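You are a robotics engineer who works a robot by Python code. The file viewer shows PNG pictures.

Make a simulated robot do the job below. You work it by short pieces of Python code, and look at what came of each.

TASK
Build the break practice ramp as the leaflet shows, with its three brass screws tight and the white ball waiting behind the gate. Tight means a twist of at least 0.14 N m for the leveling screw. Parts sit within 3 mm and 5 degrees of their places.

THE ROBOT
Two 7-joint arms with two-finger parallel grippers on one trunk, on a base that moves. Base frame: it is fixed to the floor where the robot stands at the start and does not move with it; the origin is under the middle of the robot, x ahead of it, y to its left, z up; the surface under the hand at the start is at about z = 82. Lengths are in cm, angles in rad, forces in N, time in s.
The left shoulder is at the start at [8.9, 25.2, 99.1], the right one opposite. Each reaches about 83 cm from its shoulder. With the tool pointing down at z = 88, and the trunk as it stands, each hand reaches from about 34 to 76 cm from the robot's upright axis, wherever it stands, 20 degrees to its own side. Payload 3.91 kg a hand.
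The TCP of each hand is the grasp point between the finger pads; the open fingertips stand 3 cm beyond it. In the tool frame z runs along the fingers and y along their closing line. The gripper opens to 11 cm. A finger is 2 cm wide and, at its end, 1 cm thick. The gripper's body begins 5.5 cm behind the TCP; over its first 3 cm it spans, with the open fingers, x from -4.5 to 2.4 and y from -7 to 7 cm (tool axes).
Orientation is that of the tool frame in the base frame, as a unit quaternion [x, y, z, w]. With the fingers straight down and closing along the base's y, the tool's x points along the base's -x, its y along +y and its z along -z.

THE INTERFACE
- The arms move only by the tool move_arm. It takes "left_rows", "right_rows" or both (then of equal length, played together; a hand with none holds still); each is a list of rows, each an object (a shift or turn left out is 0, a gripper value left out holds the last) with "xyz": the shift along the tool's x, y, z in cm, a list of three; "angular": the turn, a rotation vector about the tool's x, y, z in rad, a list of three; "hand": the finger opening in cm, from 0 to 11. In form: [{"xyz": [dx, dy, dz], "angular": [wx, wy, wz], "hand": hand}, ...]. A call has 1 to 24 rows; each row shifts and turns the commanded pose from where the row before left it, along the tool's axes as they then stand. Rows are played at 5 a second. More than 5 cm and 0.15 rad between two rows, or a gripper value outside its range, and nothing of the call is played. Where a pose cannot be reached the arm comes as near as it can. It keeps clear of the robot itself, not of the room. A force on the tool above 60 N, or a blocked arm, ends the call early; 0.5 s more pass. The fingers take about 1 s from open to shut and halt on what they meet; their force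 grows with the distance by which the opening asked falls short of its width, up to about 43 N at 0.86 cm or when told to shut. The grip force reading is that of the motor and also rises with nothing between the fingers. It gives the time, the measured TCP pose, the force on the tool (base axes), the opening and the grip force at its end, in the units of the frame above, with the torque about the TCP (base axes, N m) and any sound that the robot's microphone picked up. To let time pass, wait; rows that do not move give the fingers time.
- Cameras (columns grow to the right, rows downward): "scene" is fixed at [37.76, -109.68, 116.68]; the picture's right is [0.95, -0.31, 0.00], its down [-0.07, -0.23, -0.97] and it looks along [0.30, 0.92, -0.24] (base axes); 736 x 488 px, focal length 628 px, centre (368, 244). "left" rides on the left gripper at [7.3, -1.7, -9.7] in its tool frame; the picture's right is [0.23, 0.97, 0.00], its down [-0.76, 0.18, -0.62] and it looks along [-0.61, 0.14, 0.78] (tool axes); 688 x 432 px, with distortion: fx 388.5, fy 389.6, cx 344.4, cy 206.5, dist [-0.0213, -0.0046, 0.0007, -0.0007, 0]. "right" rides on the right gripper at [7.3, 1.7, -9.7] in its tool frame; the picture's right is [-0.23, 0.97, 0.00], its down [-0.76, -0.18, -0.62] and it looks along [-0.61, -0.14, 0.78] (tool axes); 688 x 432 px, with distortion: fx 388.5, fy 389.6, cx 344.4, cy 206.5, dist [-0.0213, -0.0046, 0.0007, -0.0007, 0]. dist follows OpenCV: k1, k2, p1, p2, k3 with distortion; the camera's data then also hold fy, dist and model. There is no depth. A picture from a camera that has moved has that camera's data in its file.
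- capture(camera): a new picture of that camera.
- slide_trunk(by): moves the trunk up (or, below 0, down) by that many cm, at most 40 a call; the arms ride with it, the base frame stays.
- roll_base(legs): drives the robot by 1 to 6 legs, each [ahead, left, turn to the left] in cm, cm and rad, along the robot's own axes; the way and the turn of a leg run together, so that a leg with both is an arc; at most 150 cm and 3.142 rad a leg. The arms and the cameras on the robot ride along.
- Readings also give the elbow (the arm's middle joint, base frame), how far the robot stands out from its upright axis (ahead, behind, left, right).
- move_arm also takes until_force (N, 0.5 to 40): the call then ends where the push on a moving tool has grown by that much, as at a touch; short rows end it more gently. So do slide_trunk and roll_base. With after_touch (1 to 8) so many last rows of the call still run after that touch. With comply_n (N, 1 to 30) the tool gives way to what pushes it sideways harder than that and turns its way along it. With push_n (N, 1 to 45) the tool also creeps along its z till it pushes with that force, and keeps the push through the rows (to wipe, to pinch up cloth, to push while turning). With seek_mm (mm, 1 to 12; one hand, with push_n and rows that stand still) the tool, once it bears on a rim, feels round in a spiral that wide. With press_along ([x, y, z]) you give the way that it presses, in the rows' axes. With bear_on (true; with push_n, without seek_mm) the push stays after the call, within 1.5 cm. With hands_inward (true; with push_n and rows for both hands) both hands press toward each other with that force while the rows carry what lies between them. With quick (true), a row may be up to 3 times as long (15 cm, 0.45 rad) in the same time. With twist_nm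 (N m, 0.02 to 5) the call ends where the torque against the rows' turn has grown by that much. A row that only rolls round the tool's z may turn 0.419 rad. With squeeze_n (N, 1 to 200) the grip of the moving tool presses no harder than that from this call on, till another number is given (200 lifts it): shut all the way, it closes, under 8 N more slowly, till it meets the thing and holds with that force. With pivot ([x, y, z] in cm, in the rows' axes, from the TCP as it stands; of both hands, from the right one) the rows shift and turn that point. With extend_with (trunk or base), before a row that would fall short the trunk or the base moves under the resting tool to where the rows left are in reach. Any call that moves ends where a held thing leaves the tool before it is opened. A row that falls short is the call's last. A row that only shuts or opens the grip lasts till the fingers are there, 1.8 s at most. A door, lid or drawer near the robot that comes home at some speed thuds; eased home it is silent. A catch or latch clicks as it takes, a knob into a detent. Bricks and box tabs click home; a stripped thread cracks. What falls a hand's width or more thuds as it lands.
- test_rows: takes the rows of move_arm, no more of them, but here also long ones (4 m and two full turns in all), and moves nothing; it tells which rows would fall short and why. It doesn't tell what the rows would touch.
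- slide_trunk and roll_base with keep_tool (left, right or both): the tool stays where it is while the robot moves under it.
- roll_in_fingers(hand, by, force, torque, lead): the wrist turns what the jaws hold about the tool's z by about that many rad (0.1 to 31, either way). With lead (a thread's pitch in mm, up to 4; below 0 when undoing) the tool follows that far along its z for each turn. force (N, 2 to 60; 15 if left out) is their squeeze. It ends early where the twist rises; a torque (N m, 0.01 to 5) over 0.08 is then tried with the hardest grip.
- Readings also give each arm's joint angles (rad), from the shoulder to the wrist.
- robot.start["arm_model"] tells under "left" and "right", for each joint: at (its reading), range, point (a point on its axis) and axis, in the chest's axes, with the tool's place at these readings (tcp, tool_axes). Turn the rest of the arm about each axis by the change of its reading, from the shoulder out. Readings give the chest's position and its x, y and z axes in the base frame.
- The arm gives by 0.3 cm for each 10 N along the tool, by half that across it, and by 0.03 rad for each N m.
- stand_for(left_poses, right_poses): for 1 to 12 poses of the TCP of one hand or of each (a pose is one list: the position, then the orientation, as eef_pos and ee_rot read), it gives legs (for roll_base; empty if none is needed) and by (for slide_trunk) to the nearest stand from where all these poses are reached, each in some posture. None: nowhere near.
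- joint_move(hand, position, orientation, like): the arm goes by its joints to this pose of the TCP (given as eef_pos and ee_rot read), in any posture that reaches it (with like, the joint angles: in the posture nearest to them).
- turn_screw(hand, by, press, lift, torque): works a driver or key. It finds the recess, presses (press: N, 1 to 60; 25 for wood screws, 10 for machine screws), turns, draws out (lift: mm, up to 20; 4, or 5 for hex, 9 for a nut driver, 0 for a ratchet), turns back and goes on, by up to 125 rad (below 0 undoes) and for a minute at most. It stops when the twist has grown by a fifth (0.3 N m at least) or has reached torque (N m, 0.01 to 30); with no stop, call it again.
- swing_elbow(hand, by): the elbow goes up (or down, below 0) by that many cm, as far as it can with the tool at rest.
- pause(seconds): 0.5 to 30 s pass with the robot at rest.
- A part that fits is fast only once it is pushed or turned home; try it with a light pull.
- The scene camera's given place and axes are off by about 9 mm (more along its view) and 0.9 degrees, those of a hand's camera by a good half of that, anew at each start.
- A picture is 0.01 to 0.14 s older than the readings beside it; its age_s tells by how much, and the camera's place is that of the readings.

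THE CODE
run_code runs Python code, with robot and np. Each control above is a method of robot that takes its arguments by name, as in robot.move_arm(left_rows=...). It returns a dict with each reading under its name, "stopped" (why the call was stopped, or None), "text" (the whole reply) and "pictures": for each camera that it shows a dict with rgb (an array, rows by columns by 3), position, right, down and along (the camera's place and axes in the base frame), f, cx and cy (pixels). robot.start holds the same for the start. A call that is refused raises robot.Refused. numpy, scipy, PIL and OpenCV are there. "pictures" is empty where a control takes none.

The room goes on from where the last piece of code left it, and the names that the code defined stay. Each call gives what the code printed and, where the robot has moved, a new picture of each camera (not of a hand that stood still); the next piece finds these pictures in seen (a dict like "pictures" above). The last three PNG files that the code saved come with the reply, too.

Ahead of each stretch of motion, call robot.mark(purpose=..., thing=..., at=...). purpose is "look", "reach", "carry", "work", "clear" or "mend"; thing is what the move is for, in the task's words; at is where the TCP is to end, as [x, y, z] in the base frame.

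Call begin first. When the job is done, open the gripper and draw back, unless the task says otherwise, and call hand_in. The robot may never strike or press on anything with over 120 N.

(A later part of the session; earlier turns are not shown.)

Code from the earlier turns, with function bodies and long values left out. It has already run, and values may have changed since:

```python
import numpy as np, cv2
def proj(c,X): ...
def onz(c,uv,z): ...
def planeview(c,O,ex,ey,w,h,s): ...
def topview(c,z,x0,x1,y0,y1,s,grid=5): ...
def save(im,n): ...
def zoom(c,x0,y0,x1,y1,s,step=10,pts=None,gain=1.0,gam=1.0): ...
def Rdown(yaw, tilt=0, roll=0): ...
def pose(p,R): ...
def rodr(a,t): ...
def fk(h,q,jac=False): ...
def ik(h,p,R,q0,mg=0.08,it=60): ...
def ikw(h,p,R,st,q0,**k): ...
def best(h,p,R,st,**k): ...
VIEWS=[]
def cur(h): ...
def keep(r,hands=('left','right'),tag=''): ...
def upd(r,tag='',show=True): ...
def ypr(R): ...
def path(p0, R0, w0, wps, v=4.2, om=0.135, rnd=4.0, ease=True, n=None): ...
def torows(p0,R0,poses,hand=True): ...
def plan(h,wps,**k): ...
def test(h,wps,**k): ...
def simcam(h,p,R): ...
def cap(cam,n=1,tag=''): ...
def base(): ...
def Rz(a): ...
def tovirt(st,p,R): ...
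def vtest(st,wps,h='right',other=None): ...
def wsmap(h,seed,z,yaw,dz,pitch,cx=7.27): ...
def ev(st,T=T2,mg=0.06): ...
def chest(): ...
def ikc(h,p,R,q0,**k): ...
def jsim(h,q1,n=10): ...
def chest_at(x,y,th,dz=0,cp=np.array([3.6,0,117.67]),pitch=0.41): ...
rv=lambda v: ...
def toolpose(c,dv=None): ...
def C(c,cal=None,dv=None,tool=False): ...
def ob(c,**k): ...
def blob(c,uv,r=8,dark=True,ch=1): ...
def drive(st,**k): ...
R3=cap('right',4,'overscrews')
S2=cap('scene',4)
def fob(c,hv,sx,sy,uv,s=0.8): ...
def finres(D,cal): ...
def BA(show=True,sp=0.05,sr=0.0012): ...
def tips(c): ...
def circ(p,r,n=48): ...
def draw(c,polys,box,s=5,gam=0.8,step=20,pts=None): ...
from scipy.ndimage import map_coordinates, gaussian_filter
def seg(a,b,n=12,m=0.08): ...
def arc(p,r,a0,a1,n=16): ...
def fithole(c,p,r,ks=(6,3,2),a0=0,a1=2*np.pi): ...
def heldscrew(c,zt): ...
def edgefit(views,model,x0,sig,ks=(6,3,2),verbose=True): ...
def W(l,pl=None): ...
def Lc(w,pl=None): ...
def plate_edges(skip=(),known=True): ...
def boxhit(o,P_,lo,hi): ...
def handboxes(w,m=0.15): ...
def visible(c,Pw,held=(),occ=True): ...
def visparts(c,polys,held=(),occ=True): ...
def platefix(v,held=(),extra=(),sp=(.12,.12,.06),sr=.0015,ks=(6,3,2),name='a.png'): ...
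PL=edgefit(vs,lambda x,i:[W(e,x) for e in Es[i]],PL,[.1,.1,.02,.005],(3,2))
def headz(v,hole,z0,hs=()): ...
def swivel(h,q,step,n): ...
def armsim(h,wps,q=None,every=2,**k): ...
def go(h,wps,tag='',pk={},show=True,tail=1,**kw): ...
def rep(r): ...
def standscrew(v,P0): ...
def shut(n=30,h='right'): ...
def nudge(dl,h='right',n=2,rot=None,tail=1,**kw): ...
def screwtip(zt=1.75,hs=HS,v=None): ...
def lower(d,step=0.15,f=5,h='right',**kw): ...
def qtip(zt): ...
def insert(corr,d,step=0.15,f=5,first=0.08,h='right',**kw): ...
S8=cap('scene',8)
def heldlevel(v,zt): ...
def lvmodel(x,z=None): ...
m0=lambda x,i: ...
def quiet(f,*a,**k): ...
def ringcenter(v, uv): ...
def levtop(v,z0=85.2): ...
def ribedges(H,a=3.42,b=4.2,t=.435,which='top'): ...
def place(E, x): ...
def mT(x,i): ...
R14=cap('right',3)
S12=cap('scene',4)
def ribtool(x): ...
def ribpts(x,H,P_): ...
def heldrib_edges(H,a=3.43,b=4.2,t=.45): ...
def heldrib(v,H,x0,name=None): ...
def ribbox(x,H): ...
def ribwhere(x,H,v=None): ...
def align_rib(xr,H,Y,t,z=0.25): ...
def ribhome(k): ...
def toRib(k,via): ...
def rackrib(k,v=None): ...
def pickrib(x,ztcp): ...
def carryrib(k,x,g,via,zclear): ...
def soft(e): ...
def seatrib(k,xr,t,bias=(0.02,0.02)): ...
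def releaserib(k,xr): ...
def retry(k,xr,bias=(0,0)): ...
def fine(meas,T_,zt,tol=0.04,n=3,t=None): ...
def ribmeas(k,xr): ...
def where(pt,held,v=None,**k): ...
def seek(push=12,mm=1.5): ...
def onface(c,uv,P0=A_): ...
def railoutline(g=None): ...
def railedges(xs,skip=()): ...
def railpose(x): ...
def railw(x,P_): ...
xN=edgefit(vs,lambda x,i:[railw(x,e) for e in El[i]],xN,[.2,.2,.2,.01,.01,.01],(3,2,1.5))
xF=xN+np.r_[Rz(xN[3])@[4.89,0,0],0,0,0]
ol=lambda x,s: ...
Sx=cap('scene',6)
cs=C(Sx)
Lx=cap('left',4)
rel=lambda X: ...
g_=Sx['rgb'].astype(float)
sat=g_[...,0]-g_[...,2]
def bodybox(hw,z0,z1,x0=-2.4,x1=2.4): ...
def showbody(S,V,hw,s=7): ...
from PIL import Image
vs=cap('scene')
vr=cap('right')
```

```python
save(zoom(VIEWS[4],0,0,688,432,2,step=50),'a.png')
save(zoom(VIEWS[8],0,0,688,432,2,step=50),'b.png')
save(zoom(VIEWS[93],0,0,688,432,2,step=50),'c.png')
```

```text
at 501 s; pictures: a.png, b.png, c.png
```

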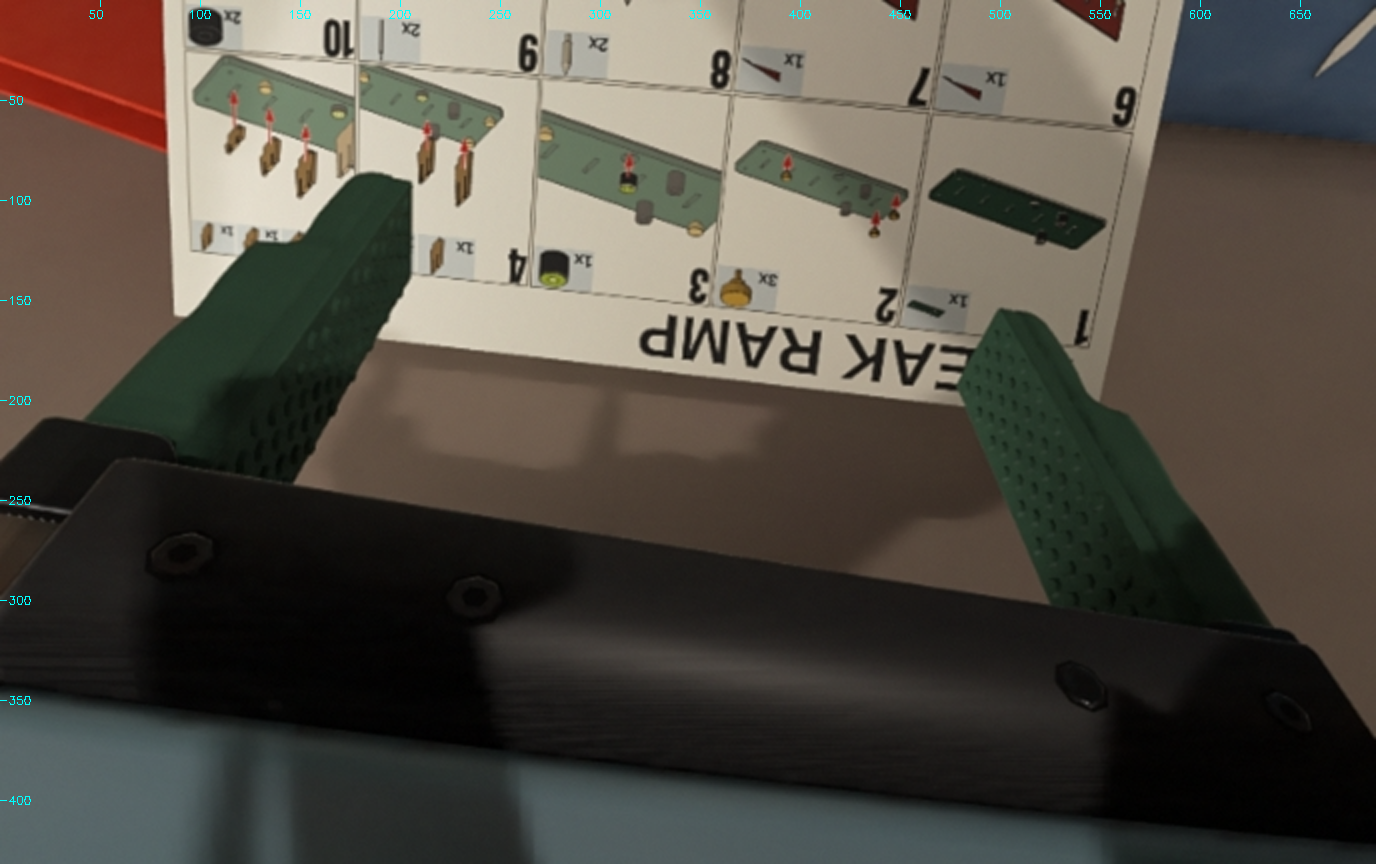

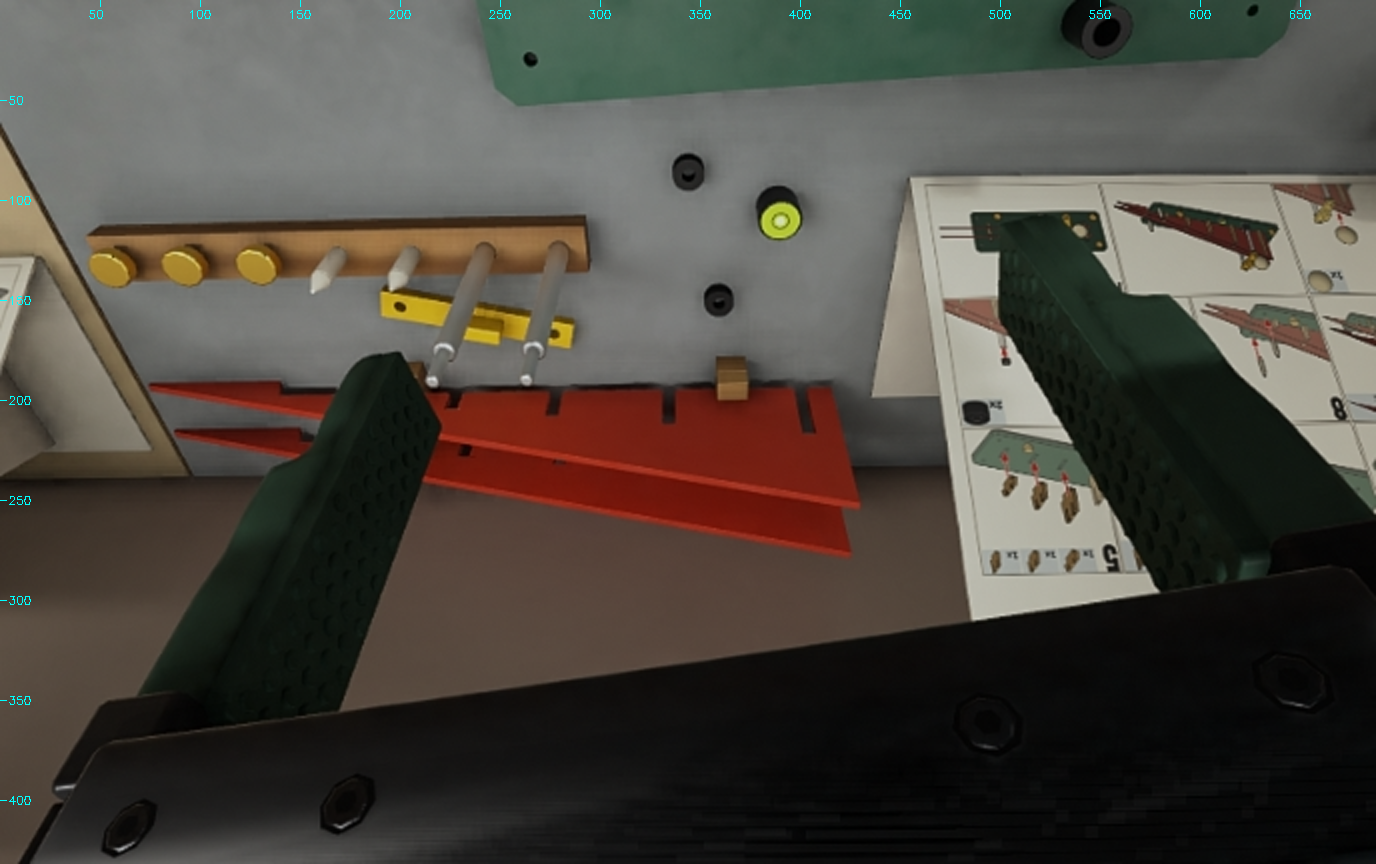

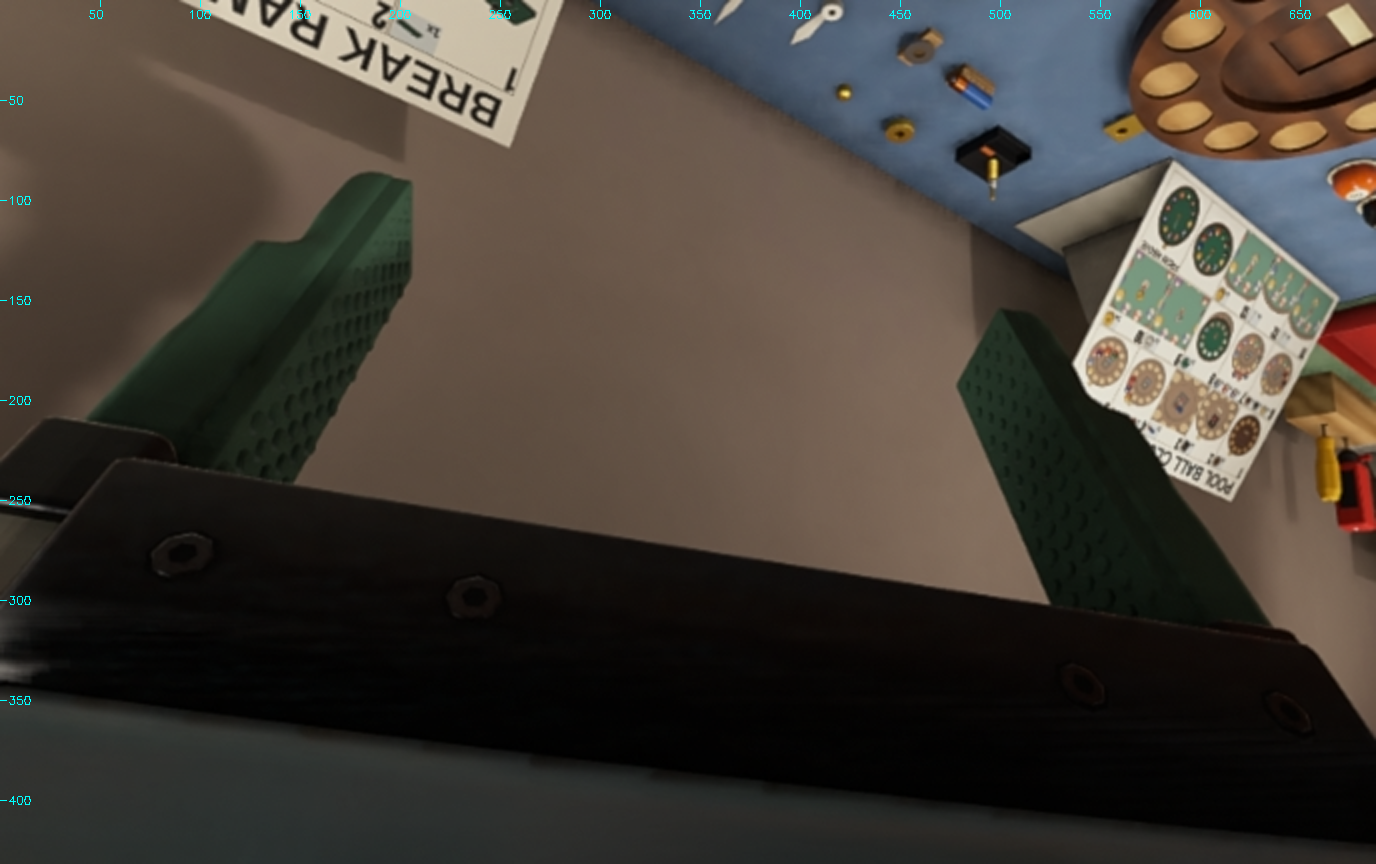

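```python
def rot180(im): return np.ascontiguousarray(im[::-1,::-1])
a=rot180(zoom(VIEWS[4],340,0,600,80,5,step=0))
save(a,'a.png')
save(rot180(zoom(VIEWS[2],0,0,688,432,2,step=0)),'b.png')
```

```text
at 501 s; pictures: a.png, b.png
```

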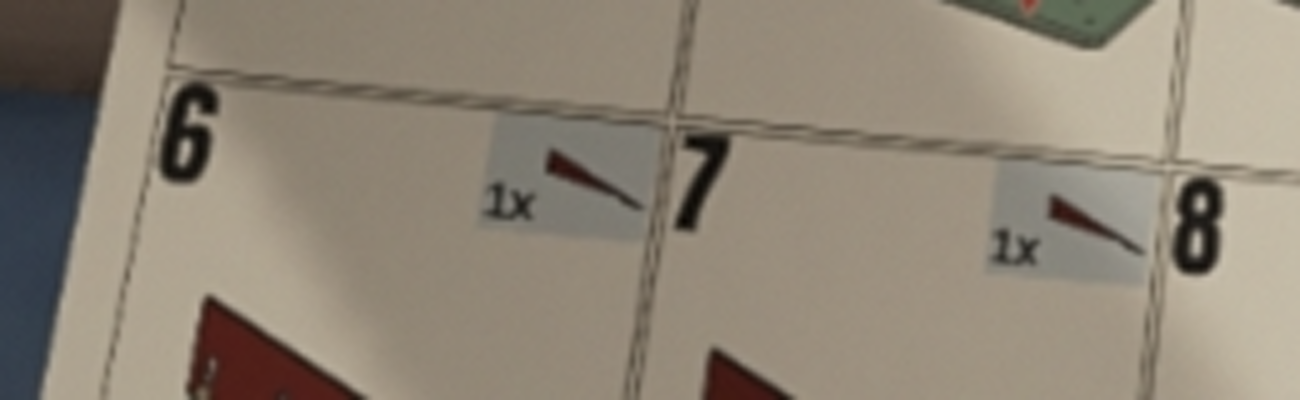

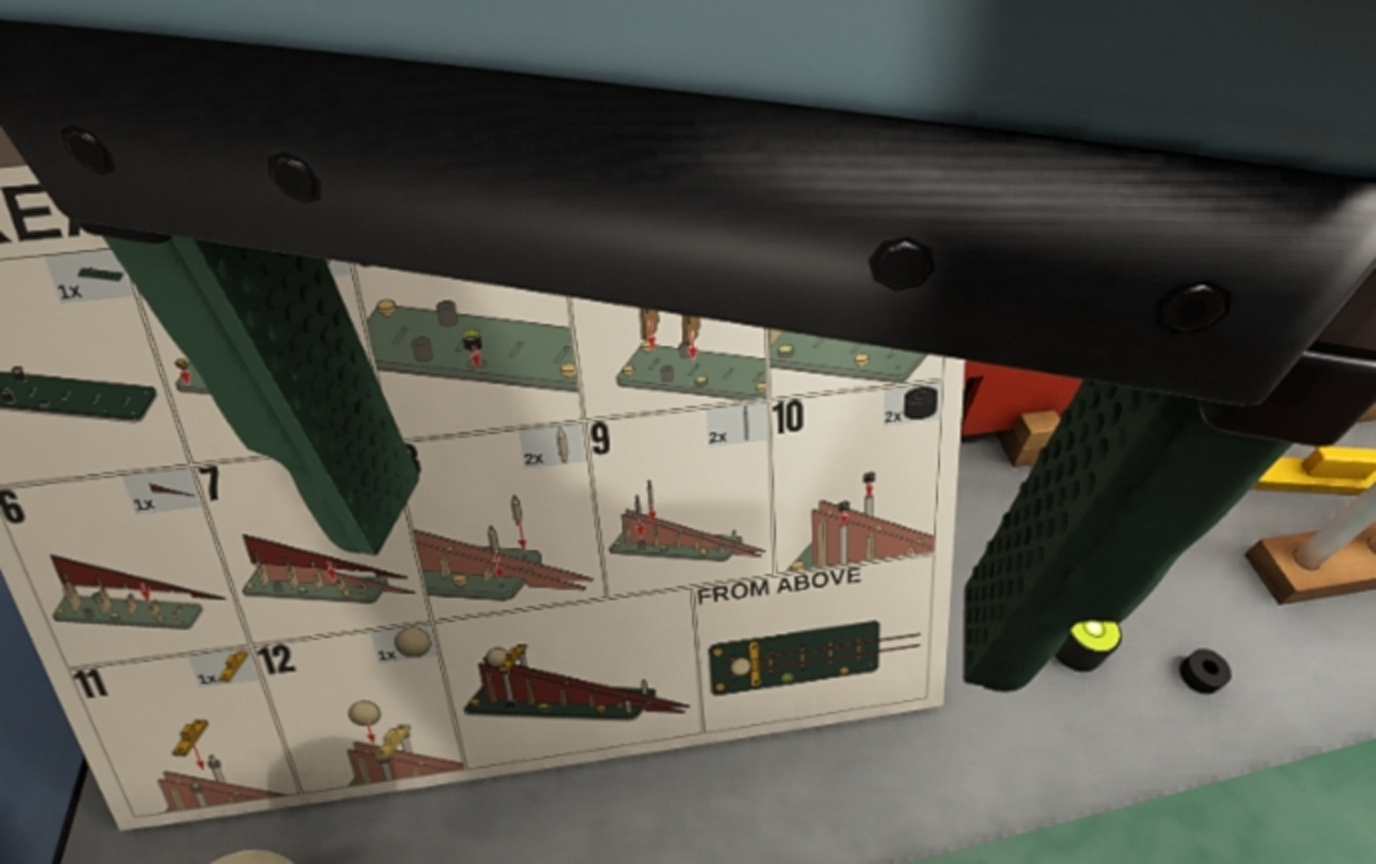

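```python
c=C(vs); u=np.array([np.cos(.383),np.sin(.383),0]); w=np.array([-np.sin(.383),np.cos(.383),0])
for uv in [(320,487),(200,412),(100,347)]:
    p=onz(c,uv,0); print('floor line',p,p@u,p@w)
for uv in [(410,472),(70,250),(200,335)]:
    p=onz(c,uv,82.1); print('table edge',p,p@u,p@w)
print('base d',np.r_[base()[:2],0]@u, 'new', np.array([14.5,-12.6,0])@u)
print(robot.start['text'][:1500])
save(zoom(vs,0,150,450,488,3,step=20,gam=.6),'a.png')
```

```text
floor line [75.687 48.38   0.   ] 88.2829081503751 16.59059158058815
floor line [ 45.136 105.241   0.   ] 81.19502963167534 80.74792253047733
floor line [  6.249 180.216   0.   ] 73.14365326699793 164.8239154311088
table edge [ 58.201 -62.92   82.1  ] 30.47070319162856 -80.11161957405146
table edge [19.056 34.662 82.1  ] 30.62868379803001 25.028827989669896
table edge [ 42.184 -23.043  82.1  ] 30.515938995886128 -37.137852882168815
base d -0.7150799120435793 new 8.740761250322189
time: 0.0
left_eef_pos: [50.93, 16.55, 113.21]
left_ee_rot: [0.0, 1.0, 0.0, -0.001]
left_wrist_force: [0.5, 0.3, 0.6]
left_torque: [0.0, 0.02, -0.01]
left_gripper_width: 10.98
left_grasp_force: 0.0
left_joint angles: [2.848, 0.475, -1.532, 1.325, -1.058, 2.011, -2.162]
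left_elbow: [33.72, 37.76, 117.84]
right_eef_pos: [42.1, -26.75, 106.14]
right_ee_rot: [0.0, 1.0, 0.001, -0.001]
right_wrist_force: [-0.2, -0.4, 1.5]
right_torque: [-0.02, 0.03, -0.02]
right_gripper_width: 11.02
right_grasp_force: 0.0
right_joint angles: [0.342, 2.388, 0.747, 1.899, 2.4, -1.571, 0.761]
right_elbow: [18.41, -46.29, 123.24]
trunk travel left (down, up): [-25.0, 26.4]
robot x, y, heading: [0.19, -0.16, -0.004]
stands out: [56.1, 32.1, 44.6, 54.6]
chest position: [7.27, 0.01, 100.32]
chest axes: [[0.8068, 0.0, -0.5908], [0.0, 1.0, 0.0], [0.5908, 0.0, 0.8068]]
at 501 s; pictures: a.png
```

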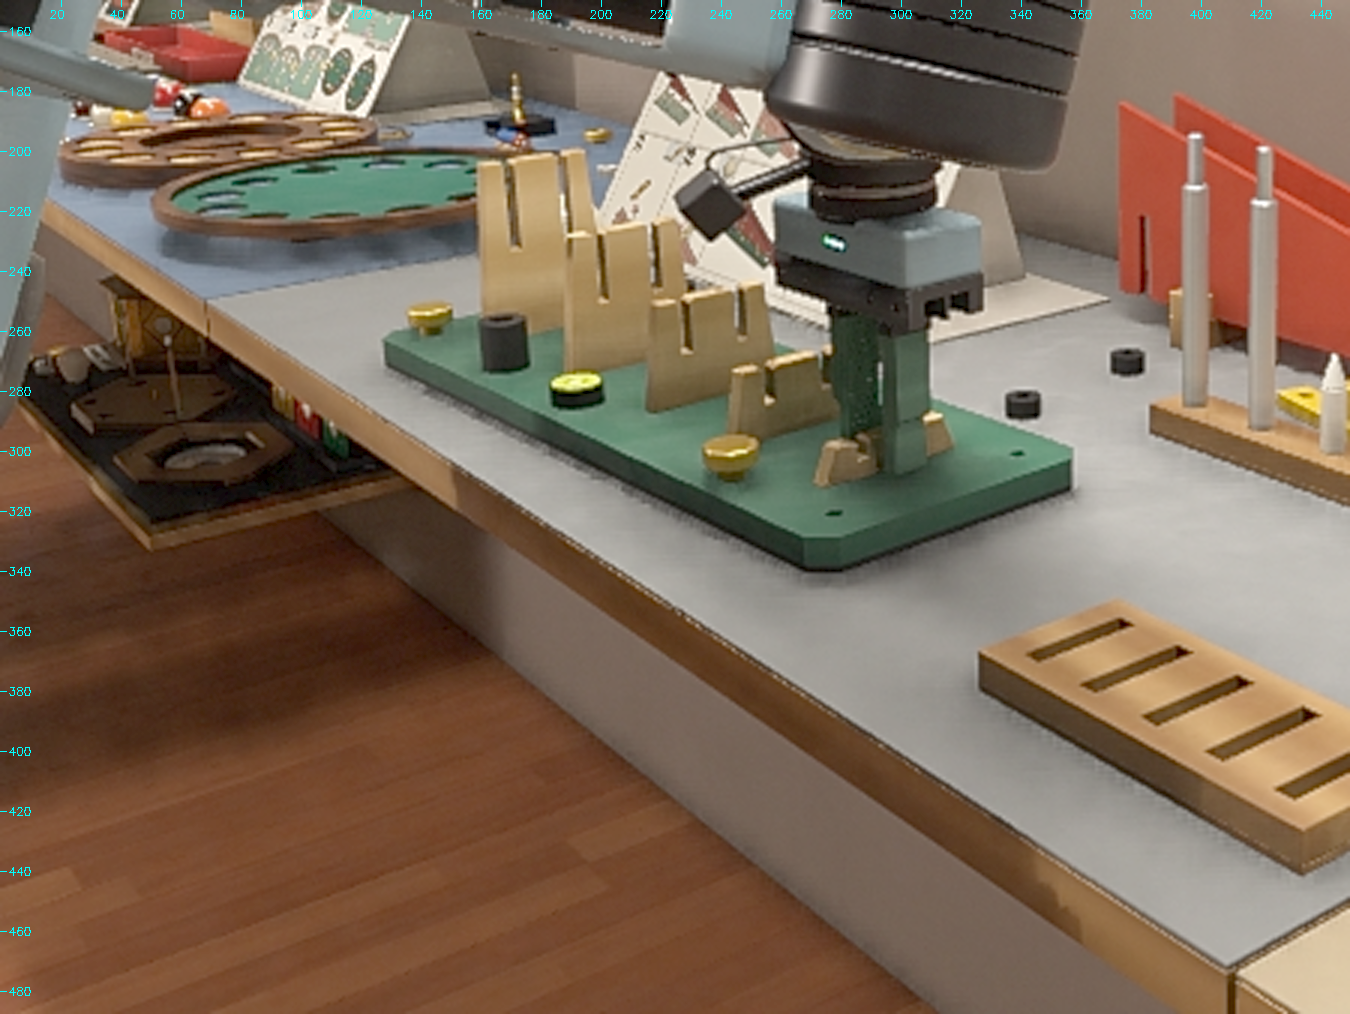

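```python
YR=xN[3]+np.pi/2
p0,R0=cur('right')
wps=[([p0[0],p0[1],93],Rdown(.436),None),([68,-18,106],Rdown(YR),2.4)]
test('right',wps); armsim('right',wps)
st=(14.5,-12.6,0.6)
Rr=Rdown(YR); Rs=Rdown(PL[3]+np.pi/2)
gN=np.r_[xN[:2],91.7]
print(vtest(st,[(np.array([76.7,-14.4,106]),Rr),(gN+[0,0,10],Rr),(gN,Rr),(gN+[0,0,18.5],Rr),(W([1.65,22,27]),Rs),(W([1.65,22,7.5]),Rs)]))
print(W([1.65,22,7.5]))
```

```text
15 rows: every row is in reach
[ 56.4 -20.8  88.9] elbow [ 52.6 -51.4 111.3] [ 1.55  1.23 -1.36  2.17  1.34 -1.48  1.1 ] 0.0
[ 57.1 -20.7  93.8] elbow [ 52.9 -51.2 112.7] [ 1.64  1.23 -1.3   2.17  1.45 -1.59  1.  ] 0.0
[ 59.1 -20.2  96. ] elbow [ 53.4 -50.5 113.2] [ 1.7   1.21 -1.28  2.11  1.49 -1.64  0.7 ] 0.0
[ 61.  -19.7  98.2] elbow [ 54.  -49.6 113.8] [ 1.74  1.18 -1.26  2.03  1.52 -1.69  0.4 ] 0.0
[ 63.  -19.2 100.4] elbow [ 54.6 -48.5 114.3] [ 1.79  1.14 -1.25  1.95  1.55 -1.74  0.1 ] 0.0
[ 64.9 -18.8 102.5] elbow [ 55.2 -47.3 115. ] [ 1.84  1.11 -1.23  1.86  1.56 -1.79 -0.2 ] 0.0
[ 66.8 -18.3 104.7] elbow [ 55.8 -46.  115.7] [ 1.88  1.06 -1.22  1.76  1.57 -1.83 -0.51] 0.0
[ 68. -18. 106.] elbow [ 56.1 -45.1 116.2] [ 1.91  1.03 -1.21  1.7   1.57 -1.86 -0.69] 0.0
every row is in reach
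[50.279 -3.201 91.5  ]
at 501 s; pictures: scene
```

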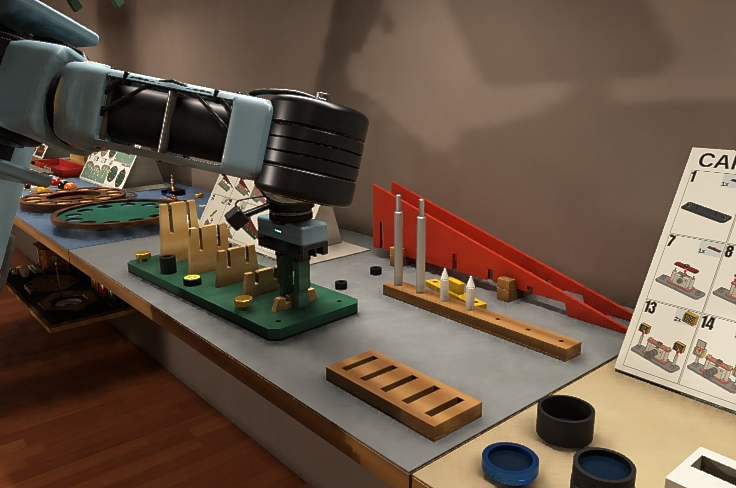

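```python
robot.mark(purpose='clear',thing='fifth rib',at=[68,-18,106])
go('right',wps,tail=0)
robot.mark(purpose='reach',thing='first red rail',at=[float(a) for a in gN])
drive(st)
print(cur('right'))
vs=cap('scene'); vr=cap('right',2)
E=[railw(x,e) for x in (xN,xF) for xs in(-.3,.3) for e in railedges(xs)]
save(draw(C(vr),E,(0,0,688,432),2,step=0,gam=.7),'a.png')
```

```text
t=504.8 stopped=None
 right p=[ 67.93 -17.88 106.27] ypr=[ 1.958 -0.002 -0.001] w=2.43 g=0.0 F=[0.1, 0.2, -0.7] T=[-0.02, 0.03, -0.04]
  q [1.894, 1.025, -1.185, 1.695, 1.559, -1.881, -0.696] elbow [56.34, -44.96, 115.74]
t=506.5 stopped=None
 right p=[ 76.61 -14.66 106.4 ] ypr=[ 1.951 -0.001  0.002] w=2.43 g=0.0 F=[-0.6, 0.3, -0.4] T=[-0.01, -0.01, 0.04]
base [ 14.34  -12.5     0.598]
(array([ 76.61, -14.66, 106.4 ]), array([[ 0.371, -0.929, -0.001],
       [-0.929, -0.371, -0.002],
       [ 0.001,  0.002, -1.   ]]))
at 506 s; pictures: scene, right, left, a.png
```

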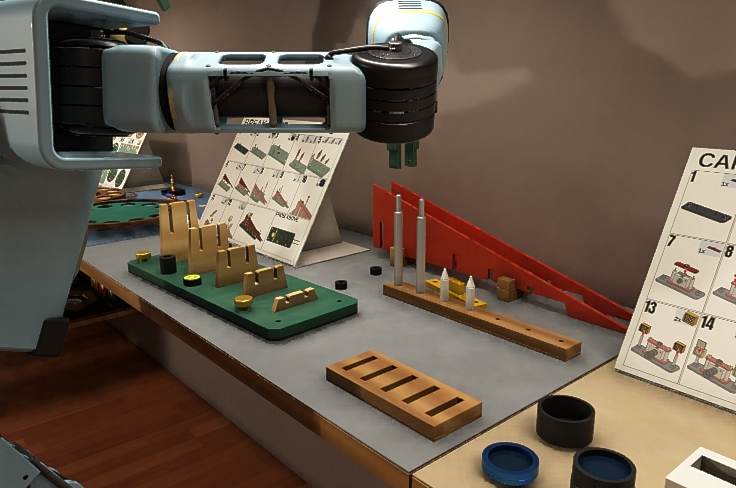

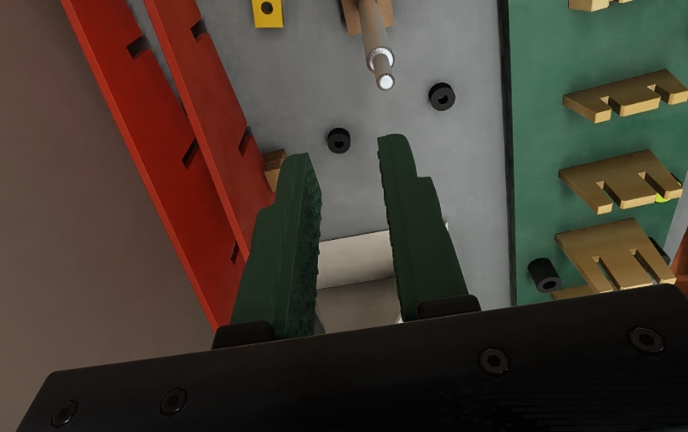

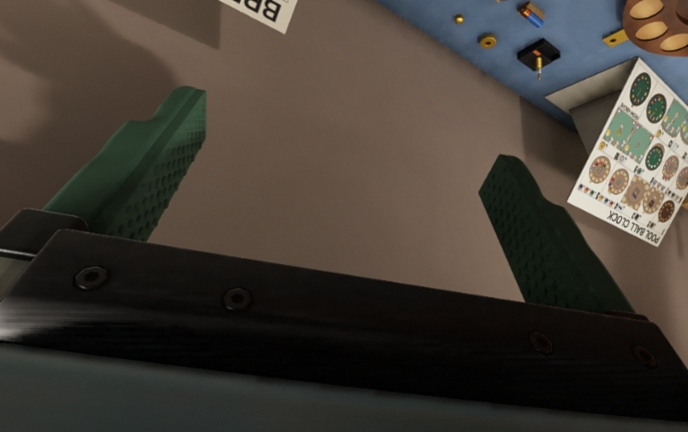

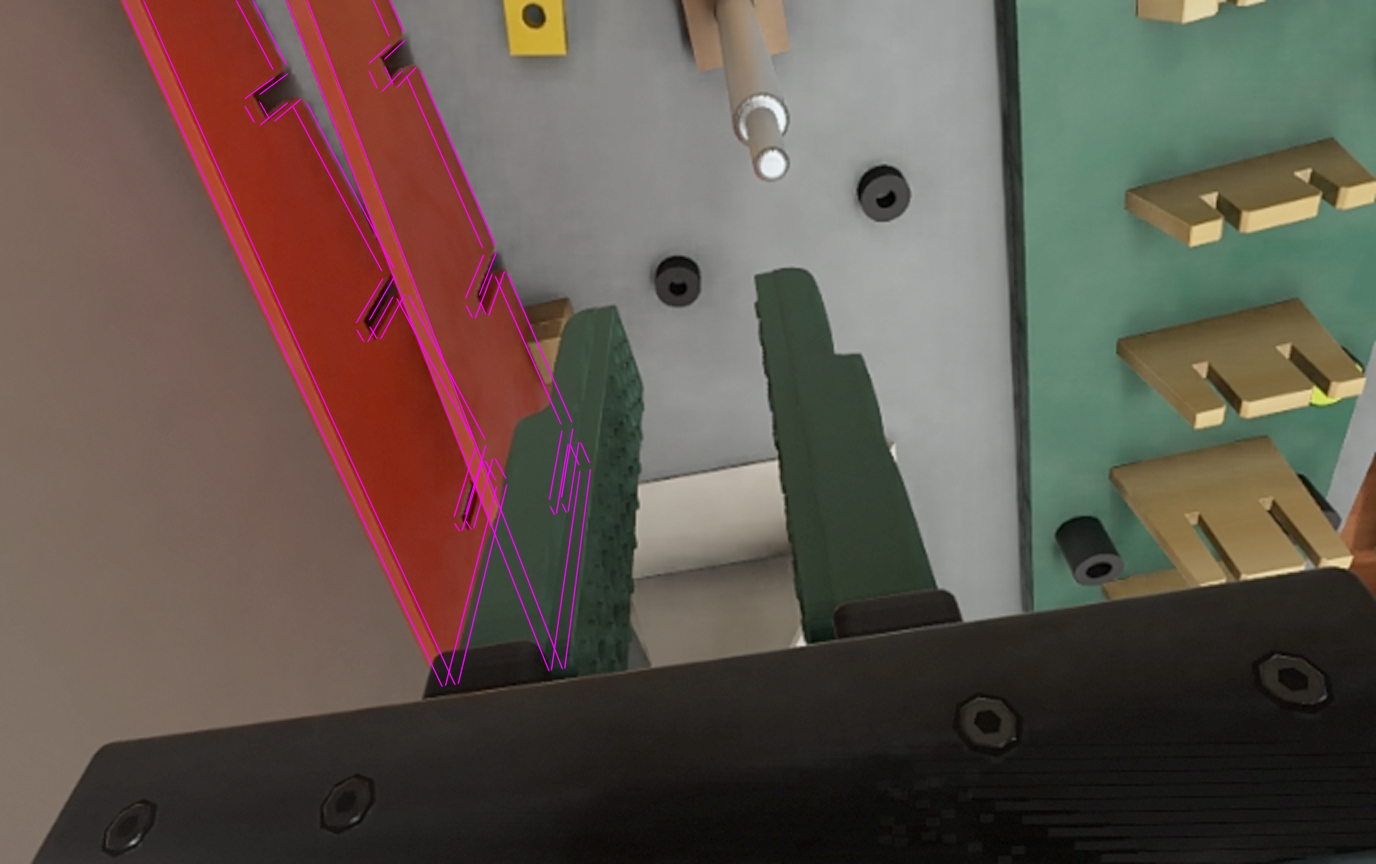

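```python
go('right',[(gN+[0,0,9],Rr,2.4),(gN+[0,0,4.6],Rr,2.4)],tail=1)
vr=cap('right',2)
E=[railw(x,e) for x in (xN,xF) for xs in(-.3,.3) for e in railedges(xs)]
save(draw(C(vr),E,(0,0,688,432),2,step=0,gam=.7),'a.png')
```

```text
t=508.0 stopped=None
 right p=[ 86.59 -10.64  96.18] ypr=[ 1.951 -0.001  0.002] w=2.43 g=0.1 F=[0.2, -0.7, 0.3] T=[0.01, 0.0, 0.01]
  q [1.78, 0.784, -1.239, 1.164, 1.363, -1.681, -1.009] elbow [66.27, -33.69, 112.48]
at 508 s; pictures: scene, right, a.png
```

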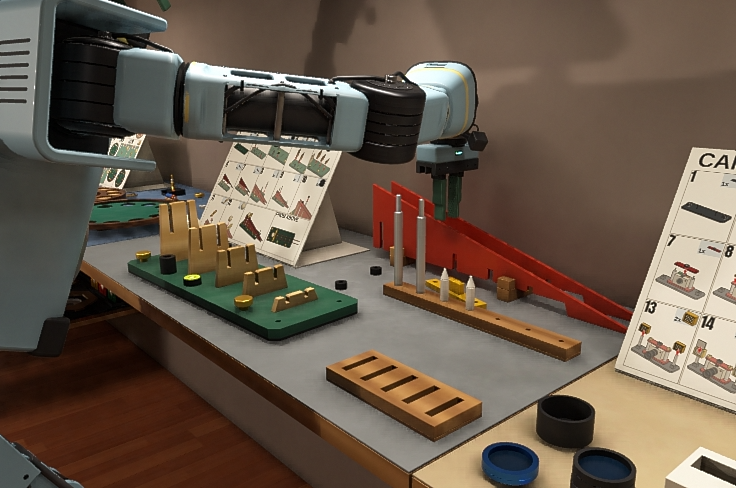

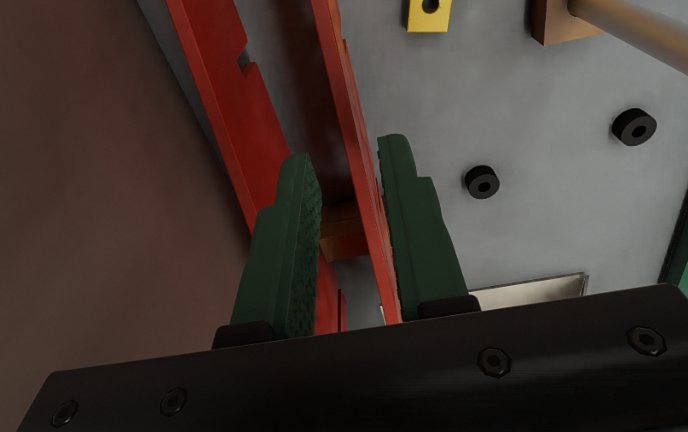

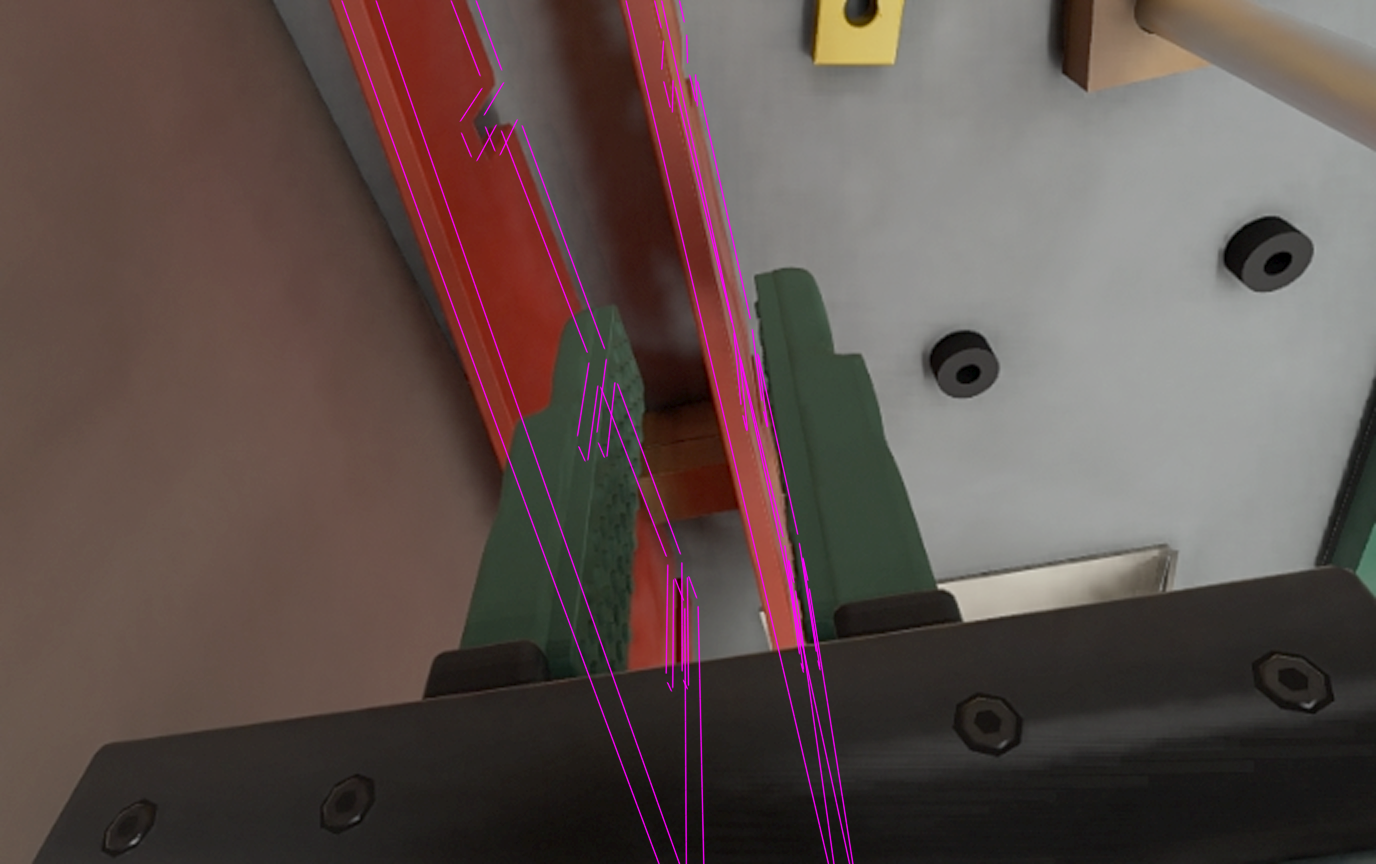

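```python
VPRE=[VIEWS[-2],VIEWS[-1]]
tg=gN+0.08*u
go('right',[(tg+[0,0,2.5],Rr,None),(tg,Rr,None)],pk=dict(v=2.0),tail=1,until_force=8)
vr=cap('right',2); VPRE.append(vr)
save(draw(C(vr),E,(200,0,500,330),4,step=0,gam=.7),'a.png')
p,R=cur('right'); print((p-gN)@u,(p-gN)@w,p[2])
```

```text
t=510.2 stopped=None
 right p=[ 86.5  -10.83  91.8 ] ypr=[ 1.961  0.001 -0.002] w=2.43 g=0.0 F=[0.6, 0.3, 0.4] T=[-0.04, 0.01, 0.01]
  q [1.73, 0.792, -1.283, 1.166, 1.363, -1.59, -1.016] elbow [66.06, -33.89, 110.98]
0.1946225370492541 0.01693645471883153 91.8
at 510 s; pictures: scene, right, a.png
```

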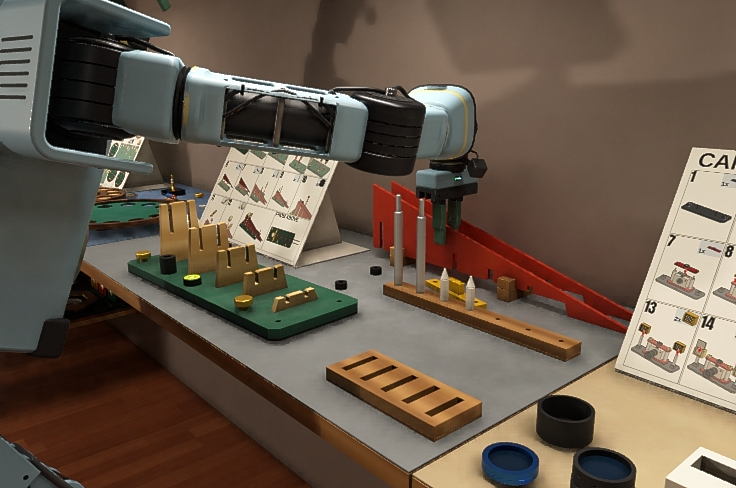

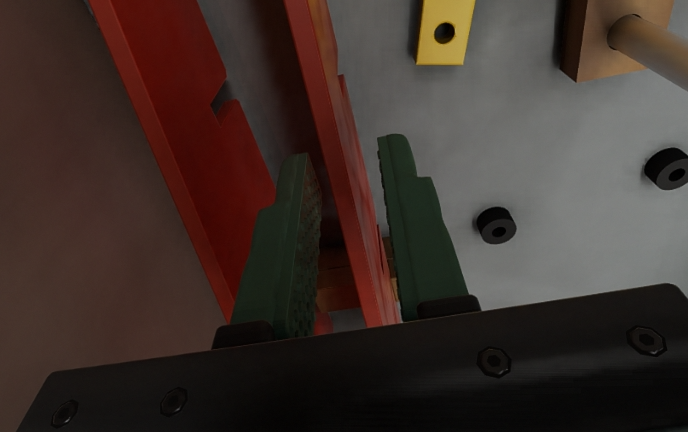

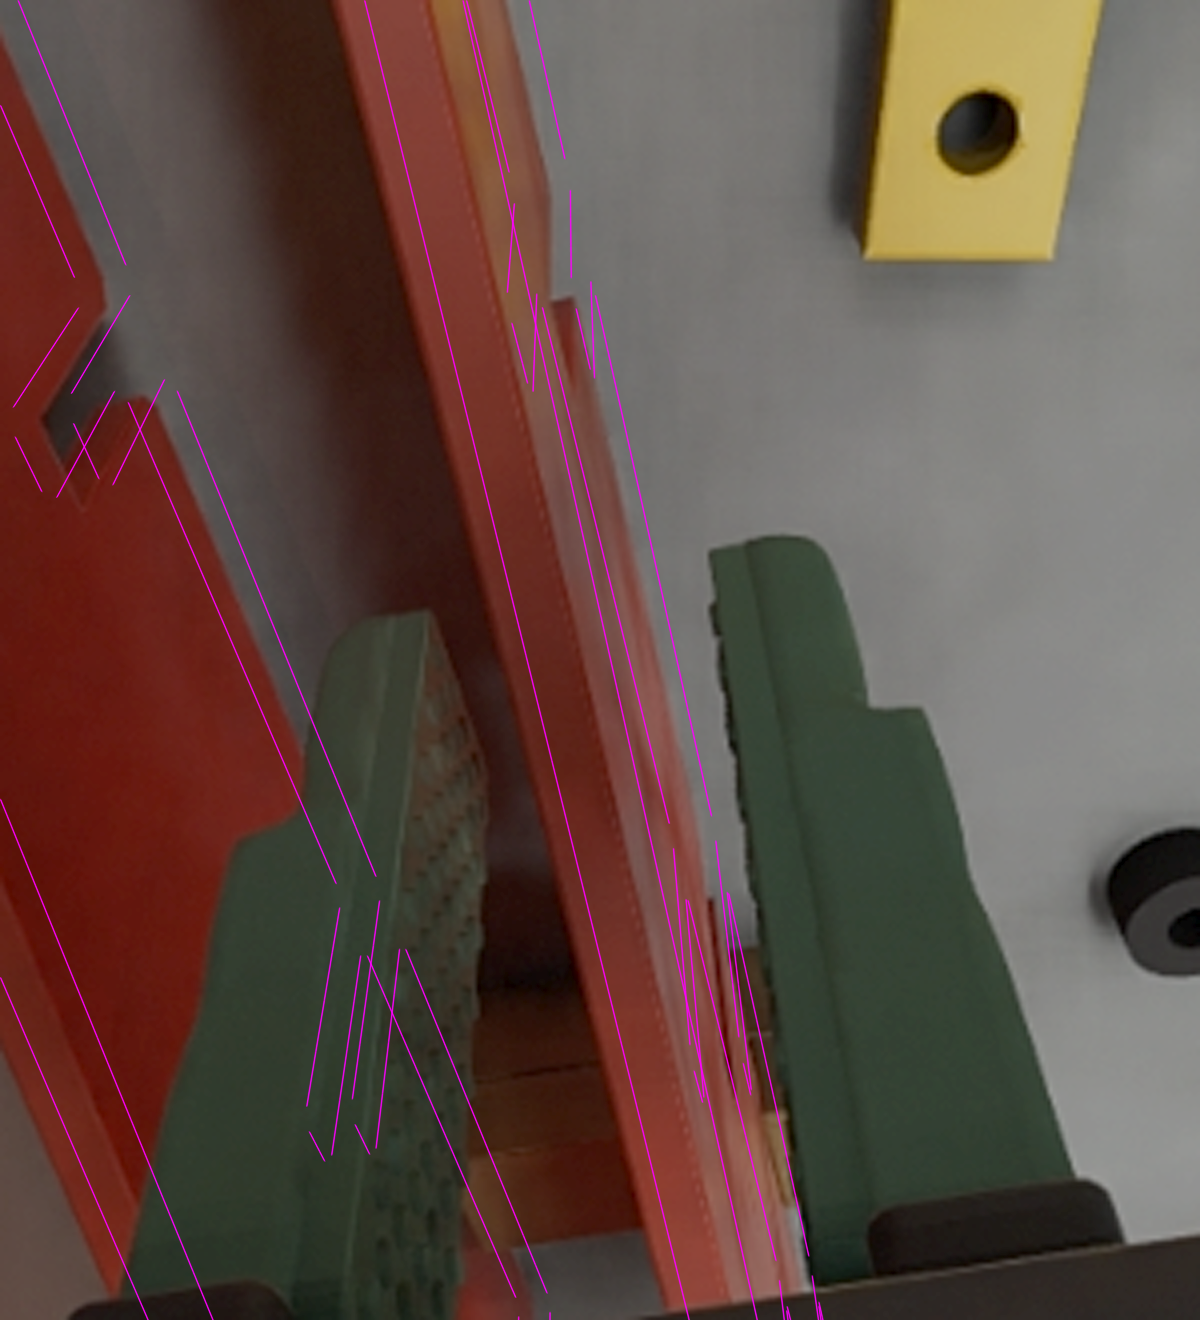

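```python
shut(40)
vr=cap('right',3); VG=vr
save(zoom(vr,230,0,450,330,4,step=20,gam=.6),'a.png')
save(zoom(vr,290,20,370,120,12,step=10,gam=.6),'b.png')
```

```text
t=510.8 stopped=None
 right p=[ 86.38 -10.96  91.88] ypr=[ 1.958  0.002 -0.003] w=0.57 g=43.4 F=[1.1, 0.1, 0.5] T=[0.01, -0.07, -0.04]
  > right_mean force: [0.11, -0.53, 0.19]
at 511 s; pictures: scene, right, a.png, b.png
```

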